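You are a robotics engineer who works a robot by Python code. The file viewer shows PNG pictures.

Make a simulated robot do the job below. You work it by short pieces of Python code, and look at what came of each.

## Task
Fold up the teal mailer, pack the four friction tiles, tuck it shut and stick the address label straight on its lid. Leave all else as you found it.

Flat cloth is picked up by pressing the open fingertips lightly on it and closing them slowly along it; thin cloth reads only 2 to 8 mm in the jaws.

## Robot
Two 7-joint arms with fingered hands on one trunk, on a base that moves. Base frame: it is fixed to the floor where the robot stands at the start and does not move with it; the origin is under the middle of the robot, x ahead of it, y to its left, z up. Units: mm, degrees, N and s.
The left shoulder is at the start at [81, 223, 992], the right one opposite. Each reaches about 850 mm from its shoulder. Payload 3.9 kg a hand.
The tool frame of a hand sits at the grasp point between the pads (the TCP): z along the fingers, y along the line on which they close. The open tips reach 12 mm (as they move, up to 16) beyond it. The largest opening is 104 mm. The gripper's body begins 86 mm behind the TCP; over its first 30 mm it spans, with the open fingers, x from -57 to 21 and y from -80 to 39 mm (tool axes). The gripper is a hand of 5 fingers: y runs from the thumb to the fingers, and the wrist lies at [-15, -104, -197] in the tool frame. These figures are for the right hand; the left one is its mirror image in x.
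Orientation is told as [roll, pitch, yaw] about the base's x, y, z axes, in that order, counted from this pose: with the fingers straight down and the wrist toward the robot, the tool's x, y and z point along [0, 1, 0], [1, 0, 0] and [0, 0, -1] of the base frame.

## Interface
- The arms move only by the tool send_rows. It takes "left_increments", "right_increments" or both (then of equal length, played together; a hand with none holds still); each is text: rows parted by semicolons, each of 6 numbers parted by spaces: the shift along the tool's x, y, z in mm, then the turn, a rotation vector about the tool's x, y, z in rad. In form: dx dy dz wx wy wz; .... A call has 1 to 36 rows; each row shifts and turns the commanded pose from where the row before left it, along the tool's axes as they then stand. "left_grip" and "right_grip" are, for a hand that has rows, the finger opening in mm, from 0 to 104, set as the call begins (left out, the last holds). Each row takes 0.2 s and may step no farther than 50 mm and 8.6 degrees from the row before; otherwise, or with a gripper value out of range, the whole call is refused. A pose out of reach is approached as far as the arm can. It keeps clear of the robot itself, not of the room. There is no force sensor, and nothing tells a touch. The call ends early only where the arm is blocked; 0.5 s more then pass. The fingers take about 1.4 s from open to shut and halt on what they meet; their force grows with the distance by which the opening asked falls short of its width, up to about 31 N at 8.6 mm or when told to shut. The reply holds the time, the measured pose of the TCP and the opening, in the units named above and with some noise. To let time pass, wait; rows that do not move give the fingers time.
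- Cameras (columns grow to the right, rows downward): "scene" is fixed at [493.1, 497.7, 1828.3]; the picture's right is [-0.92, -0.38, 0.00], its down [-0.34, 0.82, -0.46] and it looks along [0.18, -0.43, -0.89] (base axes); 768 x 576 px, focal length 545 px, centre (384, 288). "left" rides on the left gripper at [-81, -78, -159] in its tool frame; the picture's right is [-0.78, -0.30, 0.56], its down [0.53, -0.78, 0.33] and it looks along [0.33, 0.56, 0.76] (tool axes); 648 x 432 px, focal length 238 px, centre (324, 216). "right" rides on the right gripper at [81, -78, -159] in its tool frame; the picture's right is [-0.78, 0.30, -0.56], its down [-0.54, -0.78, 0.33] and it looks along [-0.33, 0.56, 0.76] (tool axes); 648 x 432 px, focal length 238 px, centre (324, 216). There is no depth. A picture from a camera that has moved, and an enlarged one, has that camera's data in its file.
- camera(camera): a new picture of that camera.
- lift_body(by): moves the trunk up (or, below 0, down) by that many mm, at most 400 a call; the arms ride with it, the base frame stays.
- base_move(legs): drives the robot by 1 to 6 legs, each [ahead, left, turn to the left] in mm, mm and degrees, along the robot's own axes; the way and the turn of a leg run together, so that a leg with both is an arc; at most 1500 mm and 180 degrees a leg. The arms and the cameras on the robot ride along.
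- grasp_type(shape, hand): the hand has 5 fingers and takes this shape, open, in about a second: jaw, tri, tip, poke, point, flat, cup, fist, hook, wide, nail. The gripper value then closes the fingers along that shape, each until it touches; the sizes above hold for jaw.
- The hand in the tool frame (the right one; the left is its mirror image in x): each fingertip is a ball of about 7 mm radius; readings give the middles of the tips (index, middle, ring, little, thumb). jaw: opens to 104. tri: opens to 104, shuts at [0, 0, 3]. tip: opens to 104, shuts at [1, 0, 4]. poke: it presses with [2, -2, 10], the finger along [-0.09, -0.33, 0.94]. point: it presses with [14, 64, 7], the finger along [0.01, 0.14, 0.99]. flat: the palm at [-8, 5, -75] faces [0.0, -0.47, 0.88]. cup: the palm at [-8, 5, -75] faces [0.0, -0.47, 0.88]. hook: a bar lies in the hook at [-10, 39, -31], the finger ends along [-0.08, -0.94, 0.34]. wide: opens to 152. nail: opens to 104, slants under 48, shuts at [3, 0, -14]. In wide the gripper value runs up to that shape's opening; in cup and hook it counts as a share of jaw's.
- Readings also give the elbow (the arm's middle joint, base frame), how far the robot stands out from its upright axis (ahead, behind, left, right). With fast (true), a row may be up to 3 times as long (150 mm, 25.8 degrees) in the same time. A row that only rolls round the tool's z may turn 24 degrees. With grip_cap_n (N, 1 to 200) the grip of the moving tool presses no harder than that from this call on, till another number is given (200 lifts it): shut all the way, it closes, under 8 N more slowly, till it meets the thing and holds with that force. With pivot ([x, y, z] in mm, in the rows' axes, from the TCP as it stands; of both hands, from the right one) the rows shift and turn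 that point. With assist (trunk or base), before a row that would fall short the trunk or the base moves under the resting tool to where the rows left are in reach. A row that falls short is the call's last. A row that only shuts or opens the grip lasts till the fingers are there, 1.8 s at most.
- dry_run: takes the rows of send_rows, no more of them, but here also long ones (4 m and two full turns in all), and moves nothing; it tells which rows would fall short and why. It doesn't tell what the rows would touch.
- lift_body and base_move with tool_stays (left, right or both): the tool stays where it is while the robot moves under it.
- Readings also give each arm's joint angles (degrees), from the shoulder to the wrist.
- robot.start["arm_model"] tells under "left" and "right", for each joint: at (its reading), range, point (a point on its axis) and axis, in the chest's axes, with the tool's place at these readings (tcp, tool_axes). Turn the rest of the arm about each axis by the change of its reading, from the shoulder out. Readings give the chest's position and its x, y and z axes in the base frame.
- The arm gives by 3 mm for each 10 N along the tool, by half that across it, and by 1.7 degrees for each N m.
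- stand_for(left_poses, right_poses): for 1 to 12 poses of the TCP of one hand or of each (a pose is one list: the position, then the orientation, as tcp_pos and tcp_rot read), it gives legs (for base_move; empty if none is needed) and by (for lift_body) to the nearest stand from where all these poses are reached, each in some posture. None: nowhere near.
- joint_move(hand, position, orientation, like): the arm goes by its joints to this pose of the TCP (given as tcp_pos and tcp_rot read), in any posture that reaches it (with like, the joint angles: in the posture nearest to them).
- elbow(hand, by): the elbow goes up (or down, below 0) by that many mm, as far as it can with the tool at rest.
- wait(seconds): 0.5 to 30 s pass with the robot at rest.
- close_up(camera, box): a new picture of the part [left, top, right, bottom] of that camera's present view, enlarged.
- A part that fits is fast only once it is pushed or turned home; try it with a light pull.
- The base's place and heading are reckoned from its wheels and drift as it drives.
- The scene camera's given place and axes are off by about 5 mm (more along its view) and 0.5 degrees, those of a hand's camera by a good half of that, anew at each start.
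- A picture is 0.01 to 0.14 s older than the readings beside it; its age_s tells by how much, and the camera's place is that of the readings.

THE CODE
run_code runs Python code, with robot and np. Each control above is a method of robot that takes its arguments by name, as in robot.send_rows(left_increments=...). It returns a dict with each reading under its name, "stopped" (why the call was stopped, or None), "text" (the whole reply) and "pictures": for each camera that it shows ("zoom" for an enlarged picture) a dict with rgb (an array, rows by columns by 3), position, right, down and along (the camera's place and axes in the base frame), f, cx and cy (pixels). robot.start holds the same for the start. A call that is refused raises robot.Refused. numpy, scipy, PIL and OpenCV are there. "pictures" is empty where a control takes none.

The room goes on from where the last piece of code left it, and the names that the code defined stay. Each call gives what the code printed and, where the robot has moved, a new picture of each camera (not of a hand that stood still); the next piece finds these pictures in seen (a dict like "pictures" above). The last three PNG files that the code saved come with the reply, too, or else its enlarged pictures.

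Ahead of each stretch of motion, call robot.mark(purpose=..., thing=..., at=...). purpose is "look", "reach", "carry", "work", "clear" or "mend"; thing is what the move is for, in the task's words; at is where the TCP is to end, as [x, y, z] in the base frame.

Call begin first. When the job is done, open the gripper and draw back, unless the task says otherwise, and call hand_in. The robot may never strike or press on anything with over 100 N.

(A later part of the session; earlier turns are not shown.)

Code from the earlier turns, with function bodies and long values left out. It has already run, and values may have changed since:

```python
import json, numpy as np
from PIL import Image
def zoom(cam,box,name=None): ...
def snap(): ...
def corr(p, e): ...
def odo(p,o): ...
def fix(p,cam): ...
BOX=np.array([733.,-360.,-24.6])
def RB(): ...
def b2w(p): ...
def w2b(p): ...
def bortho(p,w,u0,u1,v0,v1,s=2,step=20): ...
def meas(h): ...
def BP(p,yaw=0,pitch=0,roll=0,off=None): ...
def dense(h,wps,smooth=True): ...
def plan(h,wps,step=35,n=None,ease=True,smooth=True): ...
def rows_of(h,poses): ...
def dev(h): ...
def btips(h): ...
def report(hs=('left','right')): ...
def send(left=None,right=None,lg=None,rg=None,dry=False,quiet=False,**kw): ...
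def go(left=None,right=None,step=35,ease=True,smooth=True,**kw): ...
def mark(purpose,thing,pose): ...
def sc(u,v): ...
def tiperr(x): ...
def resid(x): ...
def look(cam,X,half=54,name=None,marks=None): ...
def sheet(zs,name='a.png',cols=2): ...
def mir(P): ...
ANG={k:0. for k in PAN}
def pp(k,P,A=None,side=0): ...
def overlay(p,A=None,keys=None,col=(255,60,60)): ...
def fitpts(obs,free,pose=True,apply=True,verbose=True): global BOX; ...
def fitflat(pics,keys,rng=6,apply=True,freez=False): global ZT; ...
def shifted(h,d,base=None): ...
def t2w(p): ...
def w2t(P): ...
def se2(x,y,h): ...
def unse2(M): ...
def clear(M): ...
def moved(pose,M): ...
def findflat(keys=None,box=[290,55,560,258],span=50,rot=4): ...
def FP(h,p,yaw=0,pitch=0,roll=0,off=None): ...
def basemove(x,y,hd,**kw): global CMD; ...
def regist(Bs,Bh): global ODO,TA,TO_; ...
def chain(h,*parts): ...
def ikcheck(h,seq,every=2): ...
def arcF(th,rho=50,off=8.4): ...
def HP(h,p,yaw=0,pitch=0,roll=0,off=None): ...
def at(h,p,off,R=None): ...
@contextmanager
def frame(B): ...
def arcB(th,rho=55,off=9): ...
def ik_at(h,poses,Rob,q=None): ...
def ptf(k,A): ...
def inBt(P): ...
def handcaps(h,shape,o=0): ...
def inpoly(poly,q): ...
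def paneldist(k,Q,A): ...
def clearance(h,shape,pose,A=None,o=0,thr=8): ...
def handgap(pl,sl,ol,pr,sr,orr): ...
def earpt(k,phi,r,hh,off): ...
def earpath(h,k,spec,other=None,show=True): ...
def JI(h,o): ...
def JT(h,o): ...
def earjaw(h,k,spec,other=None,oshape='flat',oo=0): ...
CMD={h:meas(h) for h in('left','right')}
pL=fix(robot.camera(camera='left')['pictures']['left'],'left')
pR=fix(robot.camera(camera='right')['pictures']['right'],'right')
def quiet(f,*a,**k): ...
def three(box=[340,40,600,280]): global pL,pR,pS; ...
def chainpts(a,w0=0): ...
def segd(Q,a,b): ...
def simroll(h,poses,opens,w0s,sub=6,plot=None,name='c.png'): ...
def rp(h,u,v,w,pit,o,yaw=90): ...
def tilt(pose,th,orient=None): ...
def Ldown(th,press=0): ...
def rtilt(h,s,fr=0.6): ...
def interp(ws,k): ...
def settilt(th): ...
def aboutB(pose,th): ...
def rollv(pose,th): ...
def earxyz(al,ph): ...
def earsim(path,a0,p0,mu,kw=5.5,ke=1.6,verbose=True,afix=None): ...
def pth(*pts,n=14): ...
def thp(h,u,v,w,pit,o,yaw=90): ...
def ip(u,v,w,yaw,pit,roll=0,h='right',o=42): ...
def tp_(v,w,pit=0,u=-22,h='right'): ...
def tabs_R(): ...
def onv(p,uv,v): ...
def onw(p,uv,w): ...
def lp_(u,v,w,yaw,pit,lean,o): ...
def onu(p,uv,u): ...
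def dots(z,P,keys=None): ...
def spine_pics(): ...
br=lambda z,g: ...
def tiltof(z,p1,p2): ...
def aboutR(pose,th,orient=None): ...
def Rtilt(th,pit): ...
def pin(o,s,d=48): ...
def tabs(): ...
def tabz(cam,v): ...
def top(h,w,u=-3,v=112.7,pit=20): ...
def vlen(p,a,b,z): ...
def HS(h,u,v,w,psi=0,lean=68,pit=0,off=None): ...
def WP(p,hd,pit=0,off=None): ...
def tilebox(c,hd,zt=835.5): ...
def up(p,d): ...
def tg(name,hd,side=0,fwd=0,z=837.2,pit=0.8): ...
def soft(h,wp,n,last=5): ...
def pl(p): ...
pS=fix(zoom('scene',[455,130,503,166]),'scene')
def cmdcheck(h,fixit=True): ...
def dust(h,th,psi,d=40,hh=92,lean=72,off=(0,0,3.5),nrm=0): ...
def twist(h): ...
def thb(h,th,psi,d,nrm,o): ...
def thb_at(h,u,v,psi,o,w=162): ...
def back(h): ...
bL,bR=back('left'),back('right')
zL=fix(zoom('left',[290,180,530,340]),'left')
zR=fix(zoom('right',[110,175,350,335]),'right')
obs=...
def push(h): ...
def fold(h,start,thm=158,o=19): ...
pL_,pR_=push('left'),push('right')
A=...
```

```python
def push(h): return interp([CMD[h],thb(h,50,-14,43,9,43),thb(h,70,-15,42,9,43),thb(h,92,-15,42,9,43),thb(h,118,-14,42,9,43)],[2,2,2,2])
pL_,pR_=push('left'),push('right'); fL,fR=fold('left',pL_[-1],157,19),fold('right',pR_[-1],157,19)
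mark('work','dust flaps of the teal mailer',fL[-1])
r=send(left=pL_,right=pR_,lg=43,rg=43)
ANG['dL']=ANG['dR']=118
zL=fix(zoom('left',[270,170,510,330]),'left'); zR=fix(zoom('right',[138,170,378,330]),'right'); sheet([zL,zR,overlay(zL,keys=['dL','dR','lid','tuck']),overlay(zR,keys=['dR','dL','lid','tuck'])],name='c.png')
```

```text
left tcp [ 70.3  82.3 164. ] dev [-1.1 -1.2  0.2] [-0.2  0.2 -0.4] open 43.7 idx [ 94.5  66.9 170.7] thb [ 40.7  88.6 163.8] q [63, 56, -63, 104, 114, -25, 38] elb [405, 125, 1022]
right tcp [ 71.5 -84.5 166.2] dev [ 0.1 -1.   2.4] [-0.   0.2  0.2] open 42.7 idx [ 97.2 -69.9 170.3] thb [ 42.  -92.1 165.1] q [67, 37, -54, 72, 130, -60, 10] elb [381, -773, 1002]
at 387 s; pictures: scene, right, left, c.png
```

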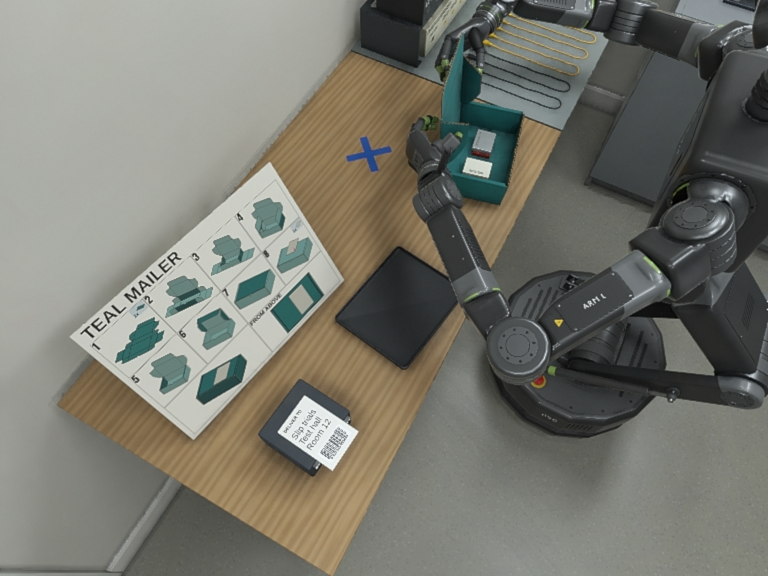

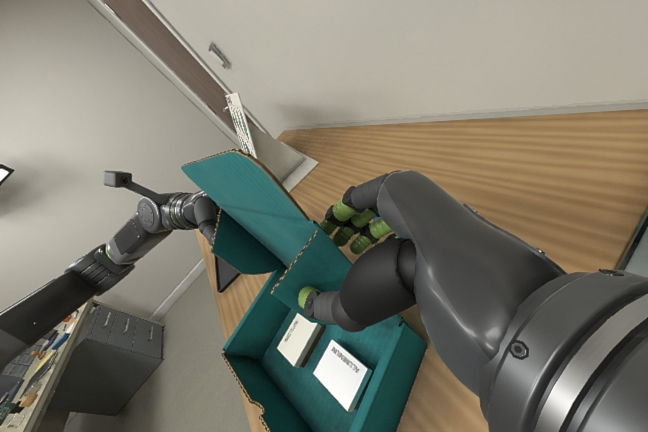

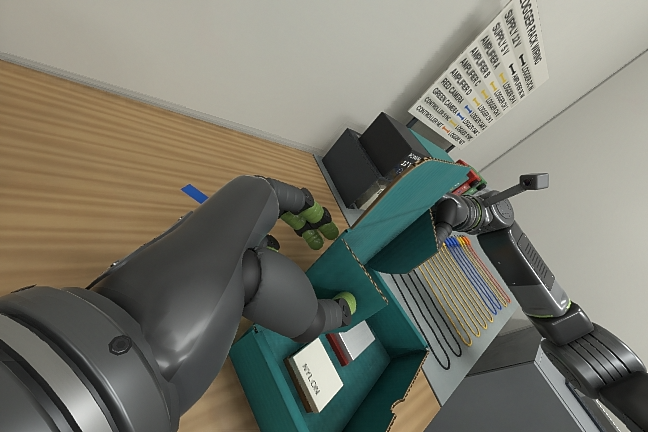

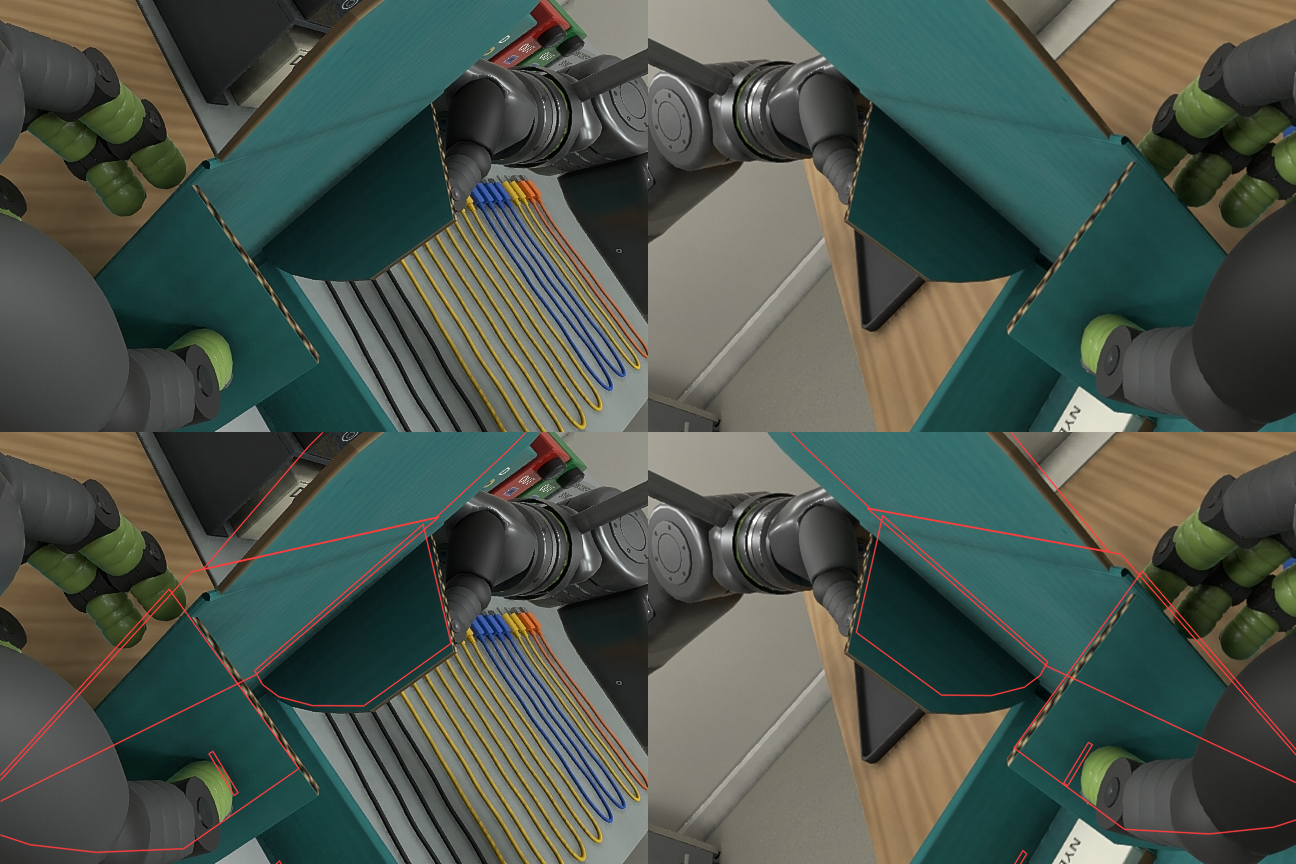

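```python
pL=fix(robot.camera(camera='left')['pictures']['left'],'left'); pR=fix(robot.camera(camera='right')['pictures']['right'],'right')
obs=[(zL,(317,359),'dL',(251.5,159.7),0),(zL,(197,186),'dL',(271,102),0),(zL,(211,164),'lid',(278.3,102),0),(zL,(455,216),'dR',(251.5,-159.7),0),
(zR,(361,330),'dR',(251.5,-159.7),0),(zR,(484,164),'dR',(271,-102),0),(zR,(472,140),'lid',(278.3,-102),0),(zR,(198,218),'dL',(251.5,159.7),0),
(pL,(428,348),'F',(-138.3,-110),0),(pR,(222,351),'F',(-138.3,110),0),(pR,(427,343),'oR',(71.3,-113),-1),(pL,(229,354),'oL',(71.3,113),-1)]
fitpts(obs,['dL','dR','lid'],apply=True); report()
fL,fR=fold('left',CMD['left'],157,19),fold('right',CMD['right'],157,19)
print(w2b(fL[-1][0]),w2b(fR[-1][0]))
```

```text
{'dL': np.float64(118.8), 'dR': np.float64(121.6), 'lid': np.float64(1.3)} box [ 604.  -396.2    6.5] shift [-5.8 -4.1  1.3] res [1.7, -0.4, -0.2, -0.0, 0.7, 0.9, 1.1, 1.8, -0.8, -1.3, 0.5, -2.5, -0.7, -1.1, -0.5, 0.6, 1.4, 1.7, 0.7, 1.4, 0.0, -1.1, -1.2, -3.1]
left tcp [ 78.4  84.1 164. ] dev [-1.2 -1.2  0.2] [-0.2  0.2 -0.4] open 43.7 idx [102.2  68.2 170.7] thb [ 49.   91.1 163.8] q [63, 56, -63, 104, 114, -25, 38] elb [405, 125, 1022]
right tcp [ 75.8 -82.7 166.2] dev [ 0.1 -1.   2.4] [-0.   0.2  0.2] open 42.7 idx [101.8 -68.7 170.3] thb [ 46.1 -89.6 165.1] q [67, 37, -54, 72, 130, -60, 10] elb [381, -773, 1002]
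[ 76.50175016  64.47400872 162.65585041] [ 76.50175016 -64.47400872 162.65585041]
at 387 s; pictures: none, as the robot has not moved
```

```python
r=send(left=fL+fL[-1:],right=fR+fR[-1:],lg=19,rg=19)
ANG['dL']=ANG['dR']=157
zL=fix(zoom('left',[250,150,490,310]),'left'); zR=fix(zoom('right',[158,150,398,310]),'right'); sheet([zL,zR,overlay(zL,keys=['dL','dR','lid','tuck']),overlay(zR,keys=['dR','dL','lid','tuck'])],name='c.png')
pS=fix(zoom('scene',[410,30,530,120+60]),'scene'); Image.fromarray(overlay(pS,keys=['dL','dR','lid','F'])).save('b.png')
```

```text
left tcp [ 76.5  63.9 163.1] dev [-0.  -0.6  0.4] [0.  0.2 0.2] open 23.8 idx [ 91.6  54.9 169. ] thb [ 61.4  65.8 162.4] q [73, 57, -78, 111, 75, -13, 82] elb [415, 129, 1048]
right tcp [ 76.2 -64.5 162.7] dev [-0.3 -0.   0. ] [-0.   0.2 -0. ] open 24.4 idx [ 90.5 -56.5 166.1] thb [ 63.4 -66.5 163.8] q [65, 39, -55, 80, 126, -51, 16] elb [374, -780, 995]
at 389 s; pictures: scene, right, left, c.png, b.png
```

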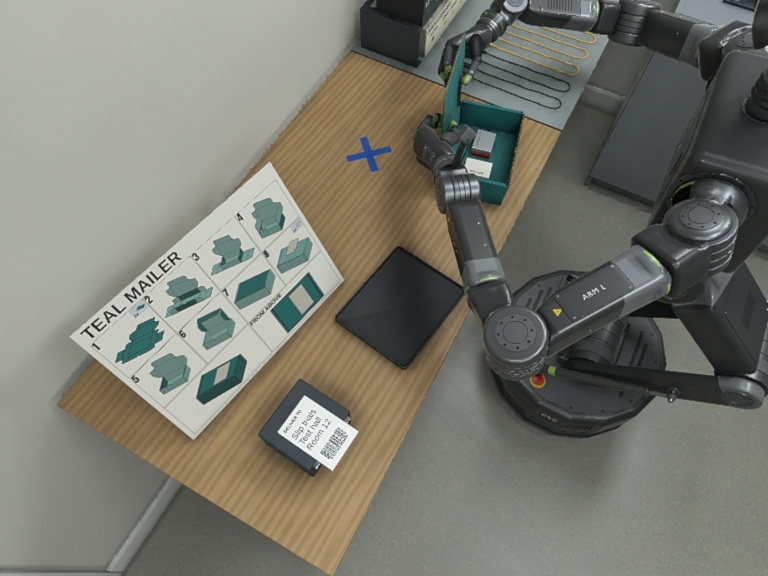

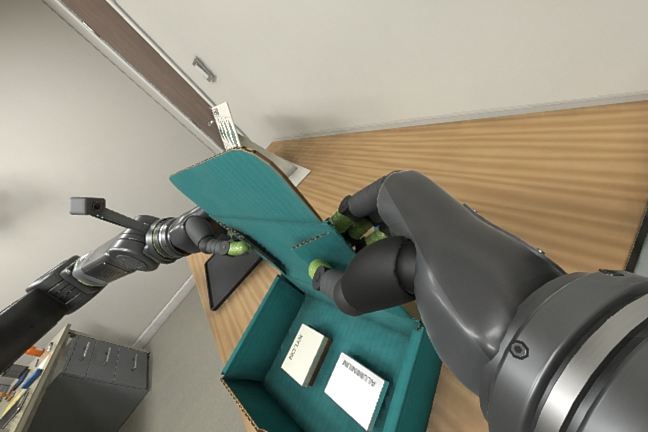

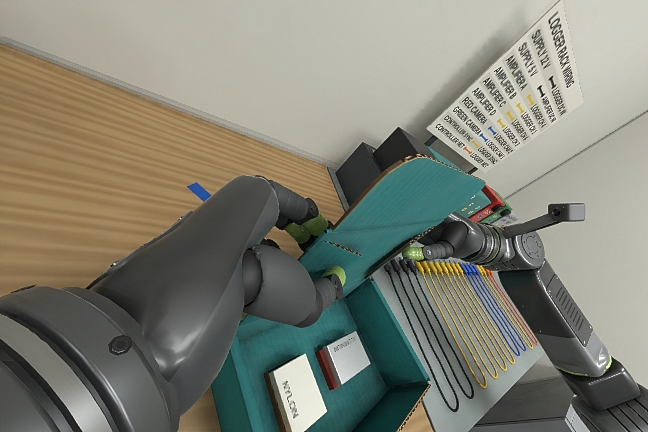

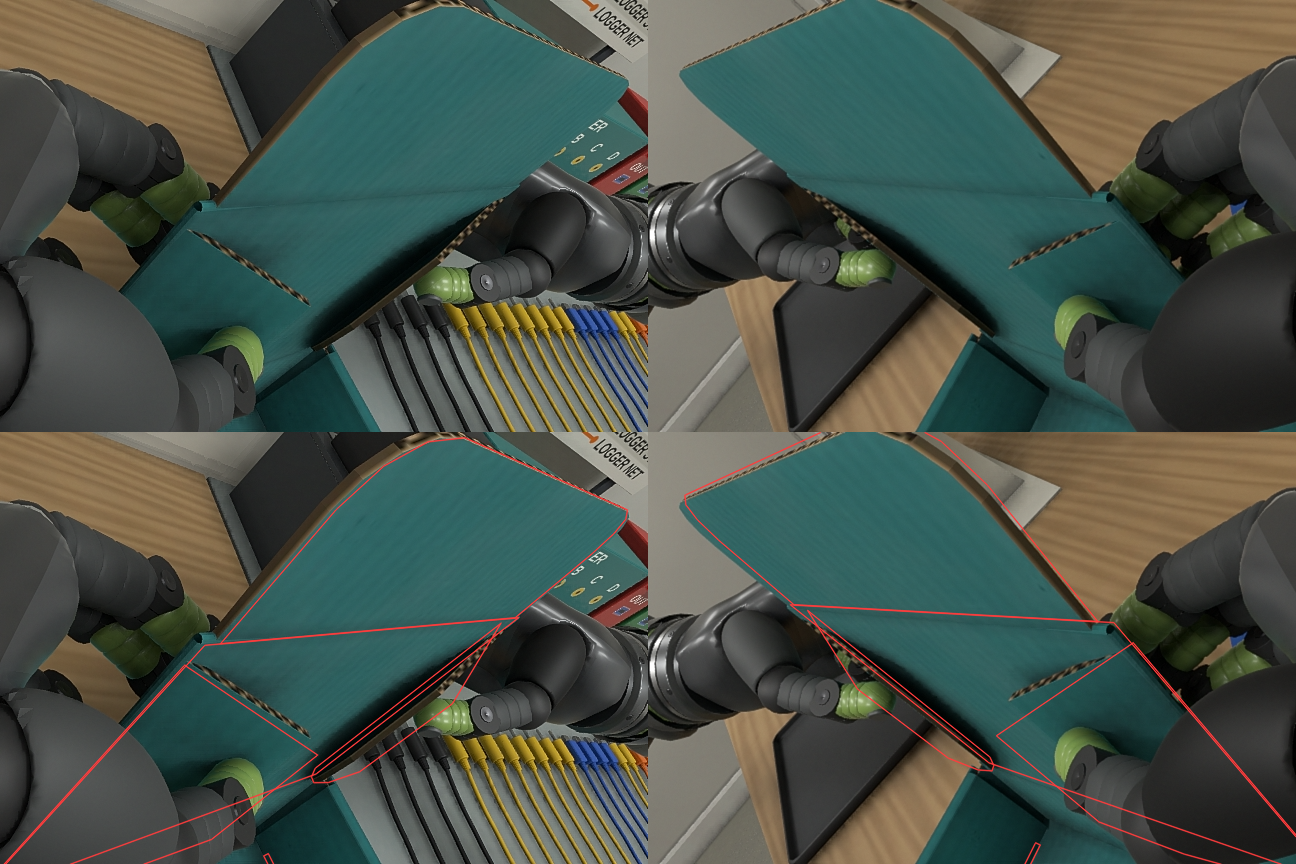

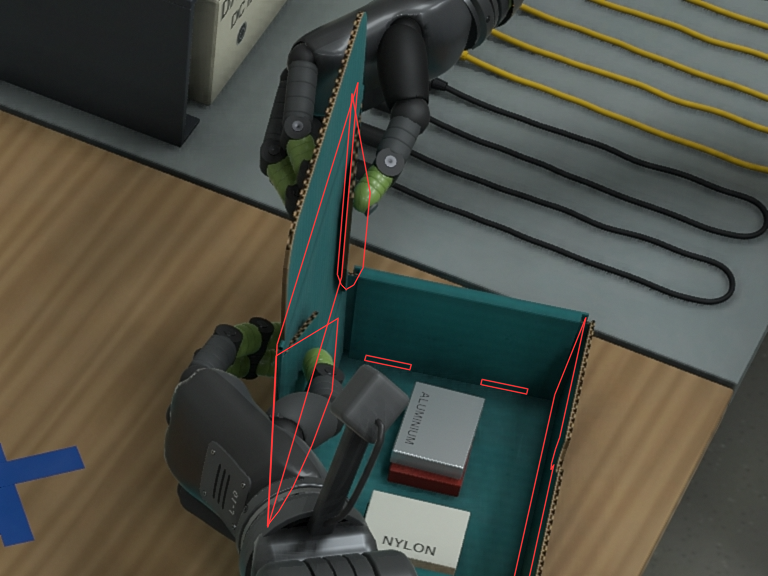

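```python
pL=fix(robot.camera(camera='left')['pictures']['left'],'left'); pR=fix(robot.camera(camera='right')['pictures']['right'],'right')
obs=[(zL,(309,303),'dL',(251.5,159.7),0),(zL,(191,230),'dL',(271,102),0),(zL,(202,207),'lid',(278.3,102),0),
(zR,(361,266),'dR',(251.5,-159.7),0),(zR,(461,225),'dR',(271,-102),0),(zR,(459,198),'lid',(278.3,-102),0),
(pL,(429,382),'F',(-138.3,-110),0),(pR,(220,377),'F',(-138.3,110),0),(pR,(443,365),'oR',(71.3,-113),-1),(pS,(593,322),'F',(-138.3,-110),0),(pS,(358,268),'oR',(73,-180.3),-1)]
fitpts(obs,['dL','dR','lid'],apply=True)
def tuckp(th,pit,d=46,v=10,lid=None,off=(0,0,3.5),nrm=0,yaw=0):
    A=dict(ANG); A['tuck']=th
    if lid is not None: A['lid']=lid
    R,t=ptf('tuck',A); return HP('right',pp('tuck',(278.3+d,v),A)-nrm*R[:,2],yaw,pit,0,off=off)
def holder(w,u=-30,v=112,pit=42,o=14): return HP('left',[u,v,w],90,pit,0,off=(0,o/2+7,4))
A=dict(ANG); A['dL']=A['dR']=87; A['lid']=1
Tg=tuckp(-2,5,lid=1)
sR=plan('right',[thb('right',120,-12,42,10,40),thb('right',87,-8,42,26,40),HP('right',[55,-165,225],5,3,50),HP('right',[70,-90,310],3,4,18),up(Tg,40)],n=21)
sL=plan('left',[thb('left',120,-12,42,10,40),thb('left',87,-8,42,26,40),HP('left',[25,175,140],35,25,45),holder(100,v=120)],n=21)
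for a,b in zip(sL,sR): print(w2b(a[0]).round(),clearance('left','jaw',a,A,40,8),w2b(b[0]).round(),clearance('right','jaw',b,A,40,8))
r=send(left=sL,right=sR,dry=True)
```

```text
{'dL': np.float64(164.8), 'dR': np.float64(172.1), 'lid': np.float64(0.8)} box [ 600.1 -395.5    5.6] shift [-3.9  0.7 -0.9] res [0.6, -0.3, -1.0, 0.8, 0.6, 1.3, 0.4, 0.2, 3.9, -0.4, 0.4, 1.0, 3.6, 7.5, 1.4, 0.4, 2.9, -11.4, 2.1, 0.5, 0.6, -1.3]
[ 70.  82. 164.] ['lid:idx 2', 'dL:thb -9'] [ 71. -79. 164.] ['lid:idx 3', 'dR:thb -8']
[ 70. 104. 164.] ['lid:idx 2', 'dL:thb -5'] [ 70. -97. 164.] ['lid:idx 2', 'dR:thb -7']
[ 71. 126. 164.] [] [  71. -117.  164.] ['lid:idx 4', 'dR:idx 5']
[ 68. 138. 163.] [] [  71. -130.  164.] []
[ 61. 149. 160.] [] [  68. -141.  169.] []
[ 52. 159. 155.] [] [  64. -150.  180.] []
[ 41. 168. 149.] [] [  60. -158.  194.] []
[ 31. 173. 144.] [] [  57. -163.  210.] []
[ 23. 175. 139.] [] [  55. -165.  225.] []
[ 16. 176. 134.] [] [  56. -162.  240.] []
[ 10. 176. 129.] [] [  57. -154.  257.] []
[  3. 176. 125.] [] [  59. -143.  275.] []
[ -3. 175. 121.] [] [  62. -128.  291.] []
[ -8. 173. 116.] [] [  65. -113.  303.] []
[-13. 170. 112.] [] [ 68. -98. 309.] []
[-17. 166. 109.] [] [ 71. -83. 310.] []
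[-21. 161. 105.] [] [ 75. -67. 310.] []
[-24. 155. 102.] [] [ 79. -48. 309.] []
[-26. 149.  99.] [] [ 83. -29. 306.] []
[-28. 141.  96.] [] [ 87. -10. 303.] []
[-30. 133.  94.] [] [ 91.  10. 297.] []
every row is in reach
left fingertips at the last pose, as now bent (base frame): [[550.0, -277.0, 922.0], [566.0, -275.0, 921.0], [577.0, -218.0, 959.0], [588.0, -213.0, 962.0], [555.0, -260.0, 909.0]]
right fingertips at the last pose, as now bent (base frame): [[702.0, -369.0, 1116.0], [704.0, -386.0, 1117.0], [706.0, -403.0, 1119.0], [708.0, -417.0, 1132.0], [682.0, -376.0, 1117.0]]
at 389 s; pictures: scene
```

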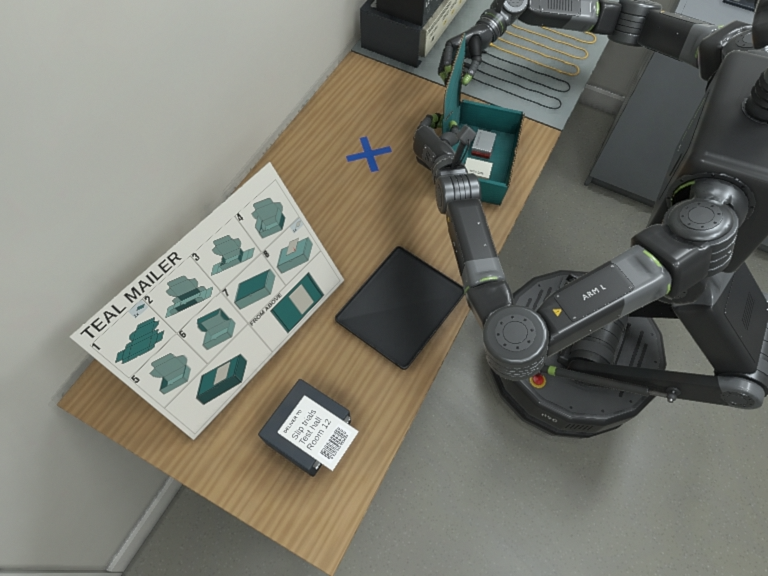

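```python
mark('reach','tuck flap of the teal mailer',Tg)
r=send(left=sL,right=sR,lg=40,rg=40)
ANG['dL']=87; ANG['dR']=90
three([380,20,600,240])
```

```text
left tcp [-30.5 133.8  93.6] dev [-0.5  0.7 -0. ] [0.2 0.2 0.1] open 40.3 idx [-38.2 111.3 108. ] thb [-31.  153.1  72.6] q [38, 64, -44, 116, 135, -39, -71] elb [335, 157, 988]
right tcp [ 92.3  12.1 297.7] dev [1.4 2.1 0.6] [0.2 0.3 0.1] open 38.5 idx [119.7  18.1 296. ] thb [ 65.2  12.1 292.6] q [115, 17, -80, 88, 72, -85, 61] elb [450, -668, 1222]
at 394 s; pictures: scene, right, left, a.png, b.png
```

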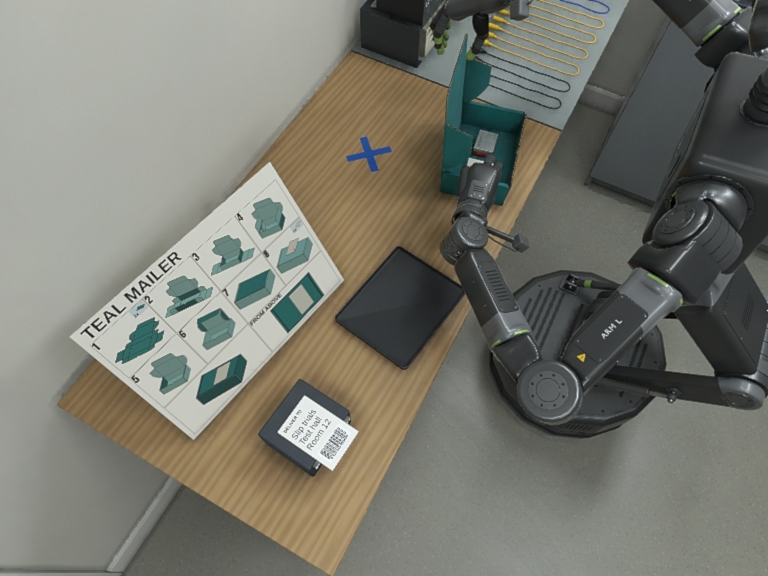

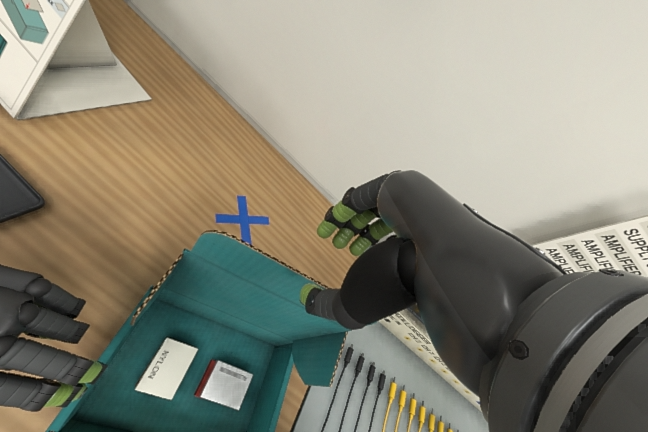

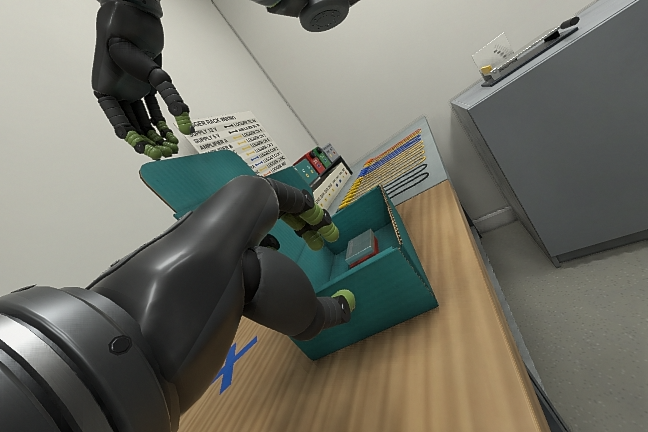

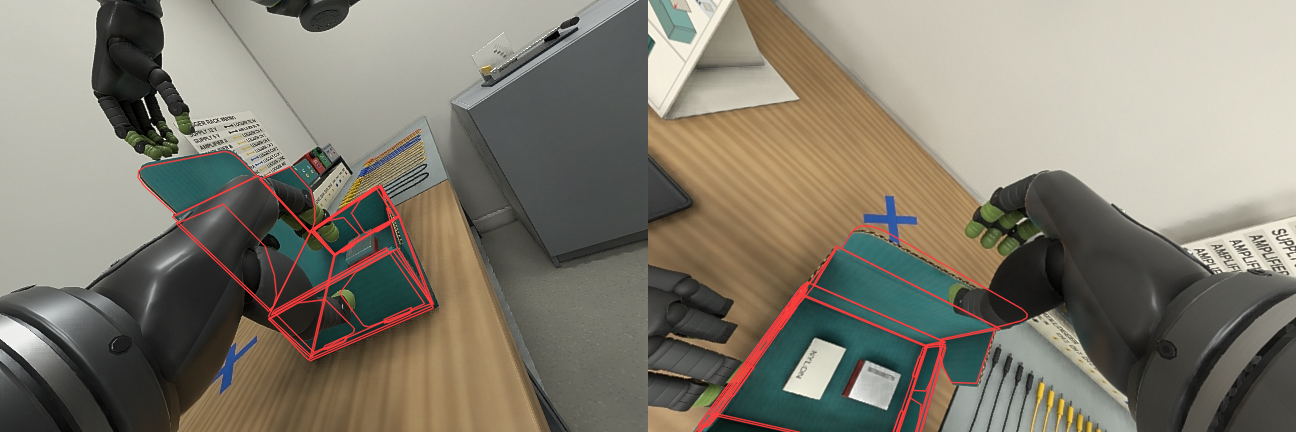

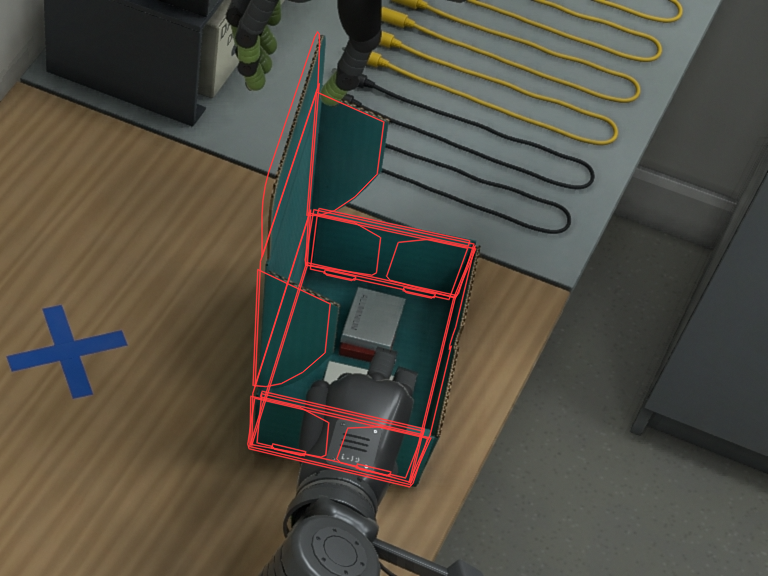

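```python
zL=fix(zoom('left',[255,170,555,370]),'left'); zR=fix(zoom('right',[90,220,390,420]),'right'); zS=fix(zoom('scene',[420,25,540,205]),'scene'); zS=fix(zoom('scene',[430,95,550,215]),'scene')
Image.fromarray(np.hstack([zL['rgb'],zR['rgb']])).save('a.png'); Image.fromarray(zS['rgb']).save('b.png'); print(zS['rgb'].shape)
```

```text
(576, 768, 3)
at 394 s; pictures: a.png, b.png
```

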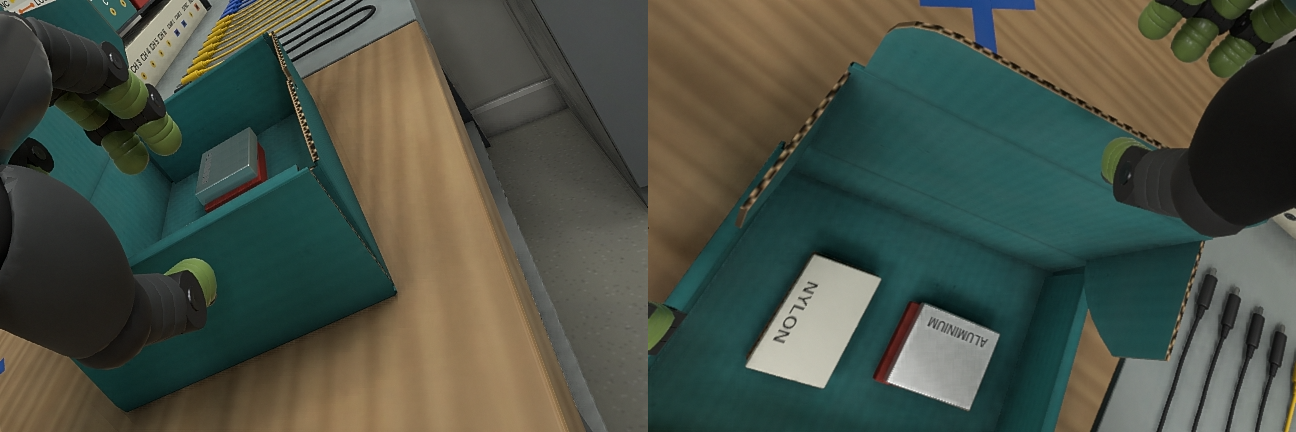

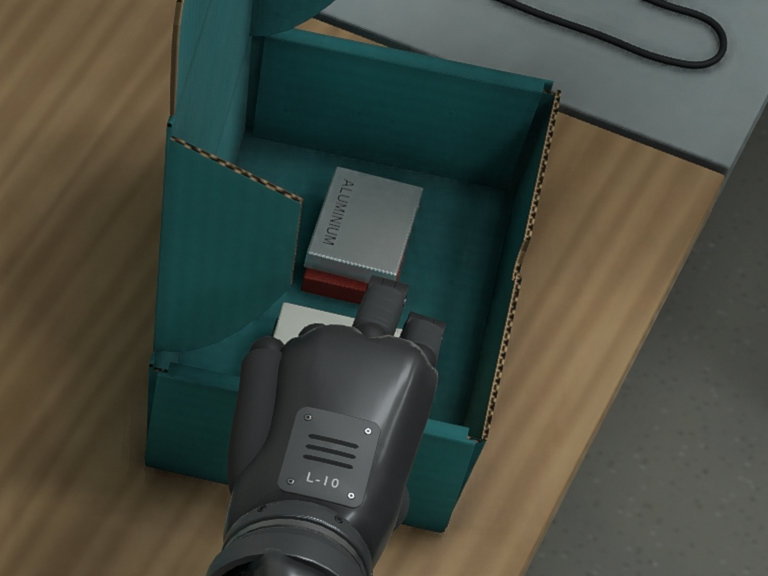

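```python
obs=[(zL,(396,294),'oL',(-71.3,113),-1),(zL,(127,411),'oL',(71.3,113),-1),(zL,(315,163),'F',(-138.3,110),0),(zL,(274,33),'F',(-138.3,-110),0),
(zR,(95,208),'dL',(251.5,159.7),0),(zR,(206,65),'lid',(278.3,102),0),(zR,(521,359),'dR',(251.5,-159.7),0),(zR,(268,24),'tuck',(339.3,76),0),
(zS,(557,92),'F',(-138.3,-110),0),(zS,(485,437),'F',(-138.3,110),0),(zS,(443,531),'oL',(-71.3,113),-1),(zS,(146,465),'oL',(71.3,113),-1),(zS,(301,200),'dL',(251.5,159.7),0),(zS,(170,124),'lid',(278.3,102),0),(zS,(152,367),'B',(139,110),0)]
fitpts(obs,['dL','dR','lid','F','B','tuck'],apply=True); report()
TT=[(-2,5),(22,22),(48,42),(74,58),(98,70)]
L0=ANG['lid']
Tg=tuckp(ANG['tuck'],5); tw=interp([Tg]+[tuckp(*t,lid=L0-1) for t in TT[1:]],[4,3,3,3])
Hd=holder(77.6-2-7)
r=send(right=plan('right',[Tg],n=5)+tw,left=plan('left',[holder(84),Hd],n=6),dry=True)
for t in TT:
    A=dict(ANG); A['tuck']=t[0]; print(t,w2b(tuckp(*t)[0]).round(),clearance('right','jaw',tuckp(*t),A,2,8),handgap(Hd,'jaw',14,tuckp(*t),'jaw',2))
ikcheck('right',plan('right',[Tg],n=5)+tw,3)
```

```text
{'dL': np.float64(89.3), 'dR': np.float64(84.6), 'lid': np.float64(0.5), 'F': np.float64(85.4), 'B': np.float64(85.7), 'tuck': np.float64(3.6)} box [ 597.1 -394.     6.8] shift [-3.   1.5  1.2] res [0.3, -0.1, -0.3, 1.8, 0.8, -1.6, -2.2, -0.6, -0.8, 0.9, -3.7, -1.6, 0.1, -0.4, 10.3, 6.6, -0.3, 0.2, -0.1, 2.1, -0.5, 2.2, -0.2, 2.6, -0.2, -0.8, -1.4, 1.5, -0.4, 0.8]
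left tcp [-24.9 132.6  93.6] dev [-0.5  0.7 -0. ] [0.2 0.2 0.1] open 40.3 idx [-33.1 110.3 108. ] thb [-25.  151.9  72.6] q [38, 64, -44, 116, 135, -39, -71] elb [335, 157, 988]
right tcp [ 95.3   8.3 297.7] dev [1.4 2.  0.6] [0.2 0.3 0.1] open 38.5 idx [122.8  13.8 296. ] thb [ 68.2   8.9 292.6] q [115, 17, -80, 88, 72, -85, 61] elb [450, -668, 1222]
every row is in reach
left fingertips at the last pose, as now bent (base frame): [[547.0, -297.0, 899.0], [562.0, -295.0, 899.0], [572.0, -228.0, 921.0], [583.0, -221.0, 924.0], [550.0, -255.0, 863.0]]
right fingertips at the last pose, as now bent (base frame): [[647.0, -372.0, 1051.0], [649.0, -389.0, 1050.0], [647.0, -406.0, 1053.0], [638.0, -422.0, 1059.0], [628.0, -380.0, 1000.0]]
(-2, 5) [ 90.  10. 257.] ['tuck:lit -3'] (180, 'lit', 'thb')
(22, 22) [ 70.  10. 255.] ['tuck:lit -2'] (171, 'lit', 'thb')
(48, 42) [ 51.  10. 243.] ['tuck:mid -1'] (158, 'lit', 'thb')
(74, 58) [ 40.  10. 225.] ['tuck:idx -1'] (133, 'palm', 'cam')
(98, 70) [ 37.  10. 206.] ['tuck:thb -3'] (101, 'palm', 'cam')
0 [117, 18, -84, 90, 73, -82, 62] 0 0 [446, -672, 1230]
3 [115, 19, -86, 93, 72, -80, 65] 0 0 [447, -678, 1221]
6 [114, 22, -87, 103, 61, -78, 73] 0 0 [443, -695, 1212]
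9 [110, 25, -89, 117, 40, -81, 85] 0 0 [441, -713, 1189]
12 [96, 27, -90, 129, 6, -90, 90] 0 0 [447, -721, 1116]
15 [73, 27, -84, 131, -27, -87, 81] 0 0 [424, -721, 1000]
17 [56, 26, -77, 128, -46, -76, 78] 0 0 [382, -713, 925]
at 394 s; pictures: scene
```

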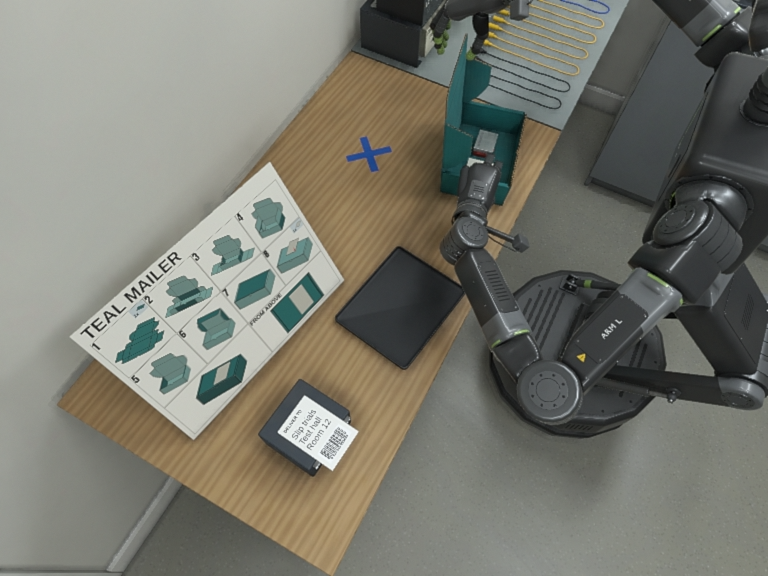

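```python
ANG['tuck']=0
fitpts(obs[8:],['dL','lid','F','B'],apply=True); Bs=BOX.copy()
fitpts(obs[:7],['dL','dR','lid','F'],apply=True); Bh=BOX.copy(); regist(Bs,Bh)
L0=ANG['lid']
Tg=tuckp(0,5); Hd=holder(77.6-2-7)
print(w2b(Tg[0]),w2b(Hd[0]))
mark('reach','tuck flap of the teal mailer',Tg)
r=send(right=plan('right',[Tg],n=6),left=plan('left',[holder(85),Hd],n=6),lg=14,rg=34,grip_cap_n=200)
print(btips('left')[[0,1,4]])
three([380,20,600,240])
```

```text
{'dL': np.float64(86.4), 'lid': np.float64(0.6), 'F': np.float64(85.4), 'B': np.float64(85.9)} box [ 597.4 -396.1    6.7] shift [ 0.2 -2.1 -0.1] res [0.2, -1.1, -0.0, 0.5, -0.4, 0.5, 0.1, 0.8, 0.2, 0.1, -0.1, 0.0, 0.1, -0.9]
{'dL': np.float64(87.8), 'dR': np.float64(86.7), 'lid': np.float64(-0.2), 'F': np.float64(86.0)} box [ 596.5 -395.4    6.2] shift [-0.8  0.7 -0.5] res [-0.3, -0.3, -0.3, 0.0, -0.3, -1.4, -1.2, -1.4, 0.1, -0.3, -0.7, -1.6, -0.3, 1.1]
odo [-2.52  3.47 -0.4 ]
[ 89.87810973  10.         257.18072229] [-30.         125.08054998  62.20475081]
left tcp [-28.5 127.3  68. ] dev [1.5 2.3 5.8] [-0.5 -0.2  0.1] open 14.7 idx [-37.6 114.1  75.2] thb [-28.9 136.6  55.8] q [34, 62, -45, 115, 135, -37, -76] elb [329, 150, 978]
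right tcp [ 90.5  10.1 257.7] dev [0.6 0.1 0.5] [-0.2  0.1 -0. ] open 35.7 idx [114.6  16.3 255.1] thb [ 66.5  10.4 253.1] q [110, 18, -82, 93, 68, -83, 64] elb [454, -680, 1200]
[[-37.6 114.1  75.2]
 [-20.5 114.2  74.4]
 [-28.9 136.6  55.8]]
at 397 s; pictures: scene, right, left, a.png, b.png
```

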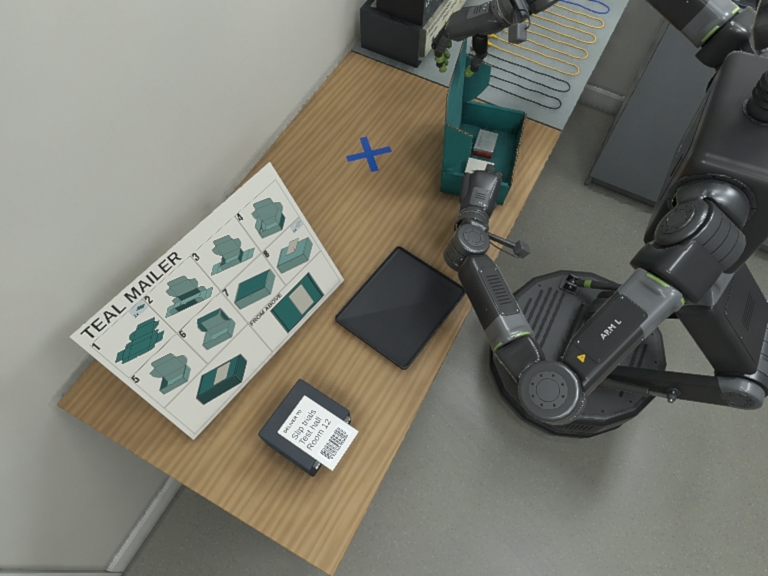

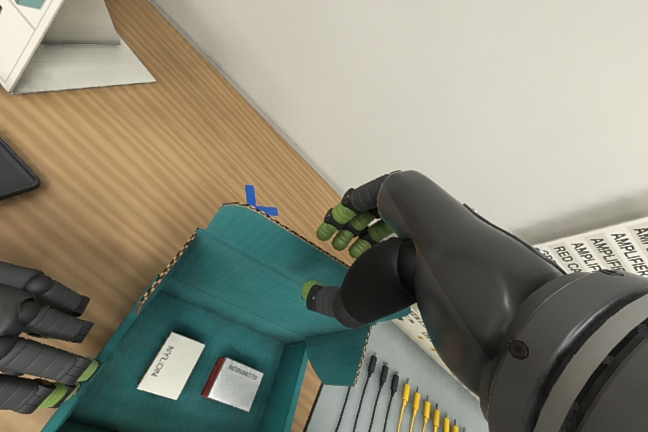

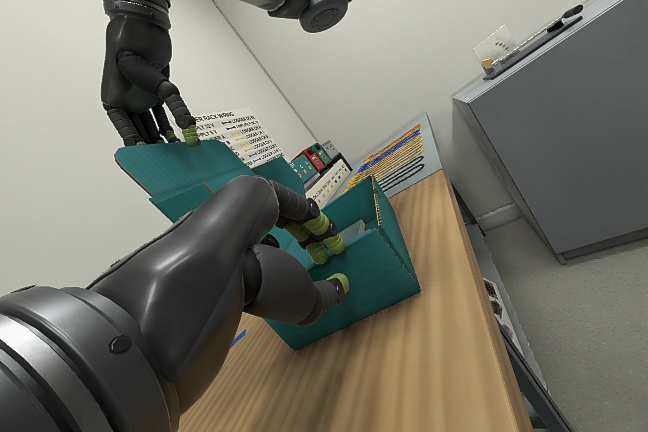

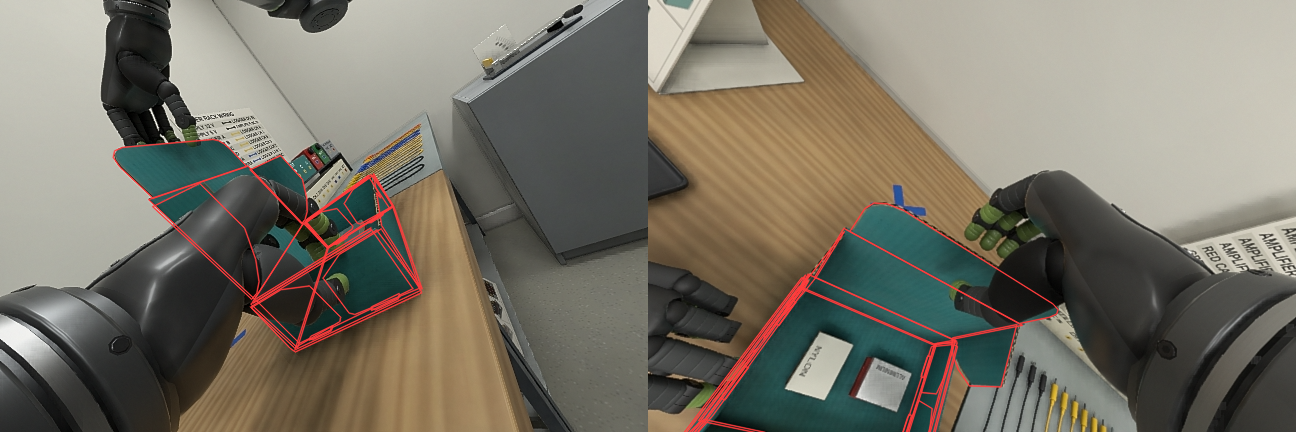

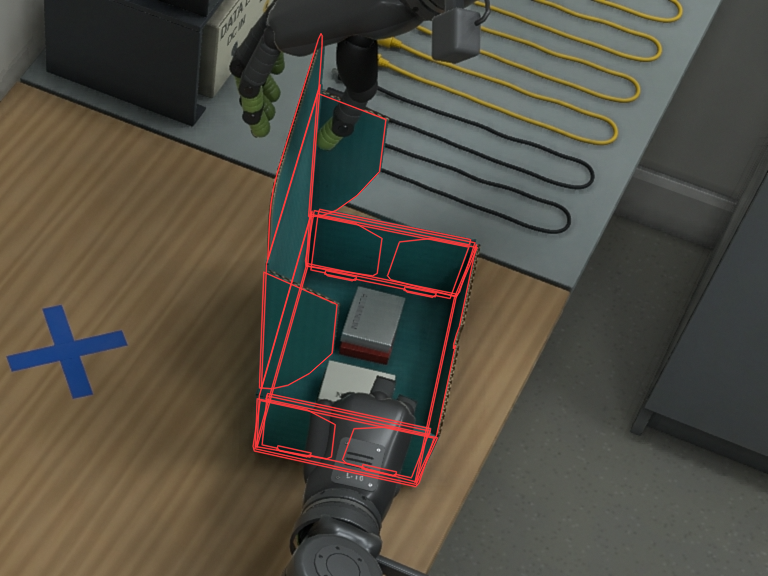

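```python
tw=interp([Tg]+[tuckp(*t,lid=L0-1) for t in TT[1:]],[4,3,3,3])
send(right=[Tg],rg=0,grip_cap_n=14,quiet=True)
print(btips('right')[[0,1,2,4]])
mark('work','tuck flap of the teal mailer',tw[-1])
r=send(right=tw); report(['left'])
ANG['tuck']=96
three([380,20,600,240])
```

```text
[[ 94.1  16.1 255. ]
 [ 95.8   0.5 254.8]
 [ 95.3 -18.3 258.8]
 [ 81.1  10.7 253.9]]
right tcp [ 39.2  10.3 209.8] dev [-0.7  0.3  3.1] [ 0.1 -0.3 -0. ] open 1.1 idx [ 44.7  14.9 213.3] thb [ 39.1  10.2 201.2] q [94, 23, -113, 128, -32, -100, 105] elb [456, -707, 1096]
left tcp [-30.7 126.8  67.9] dev [-0.7  1.7  5.7] [-0.5 -0.2  0.1] open 13.7 idx [-39.6 113.   74.1] thb [-31.1 136.1  55.7] q [34, 62, -45, 115, 135, -37, -76] elb [328, 149, 970]
at 402 s; pictures: scene, right, a.png, b.png
```

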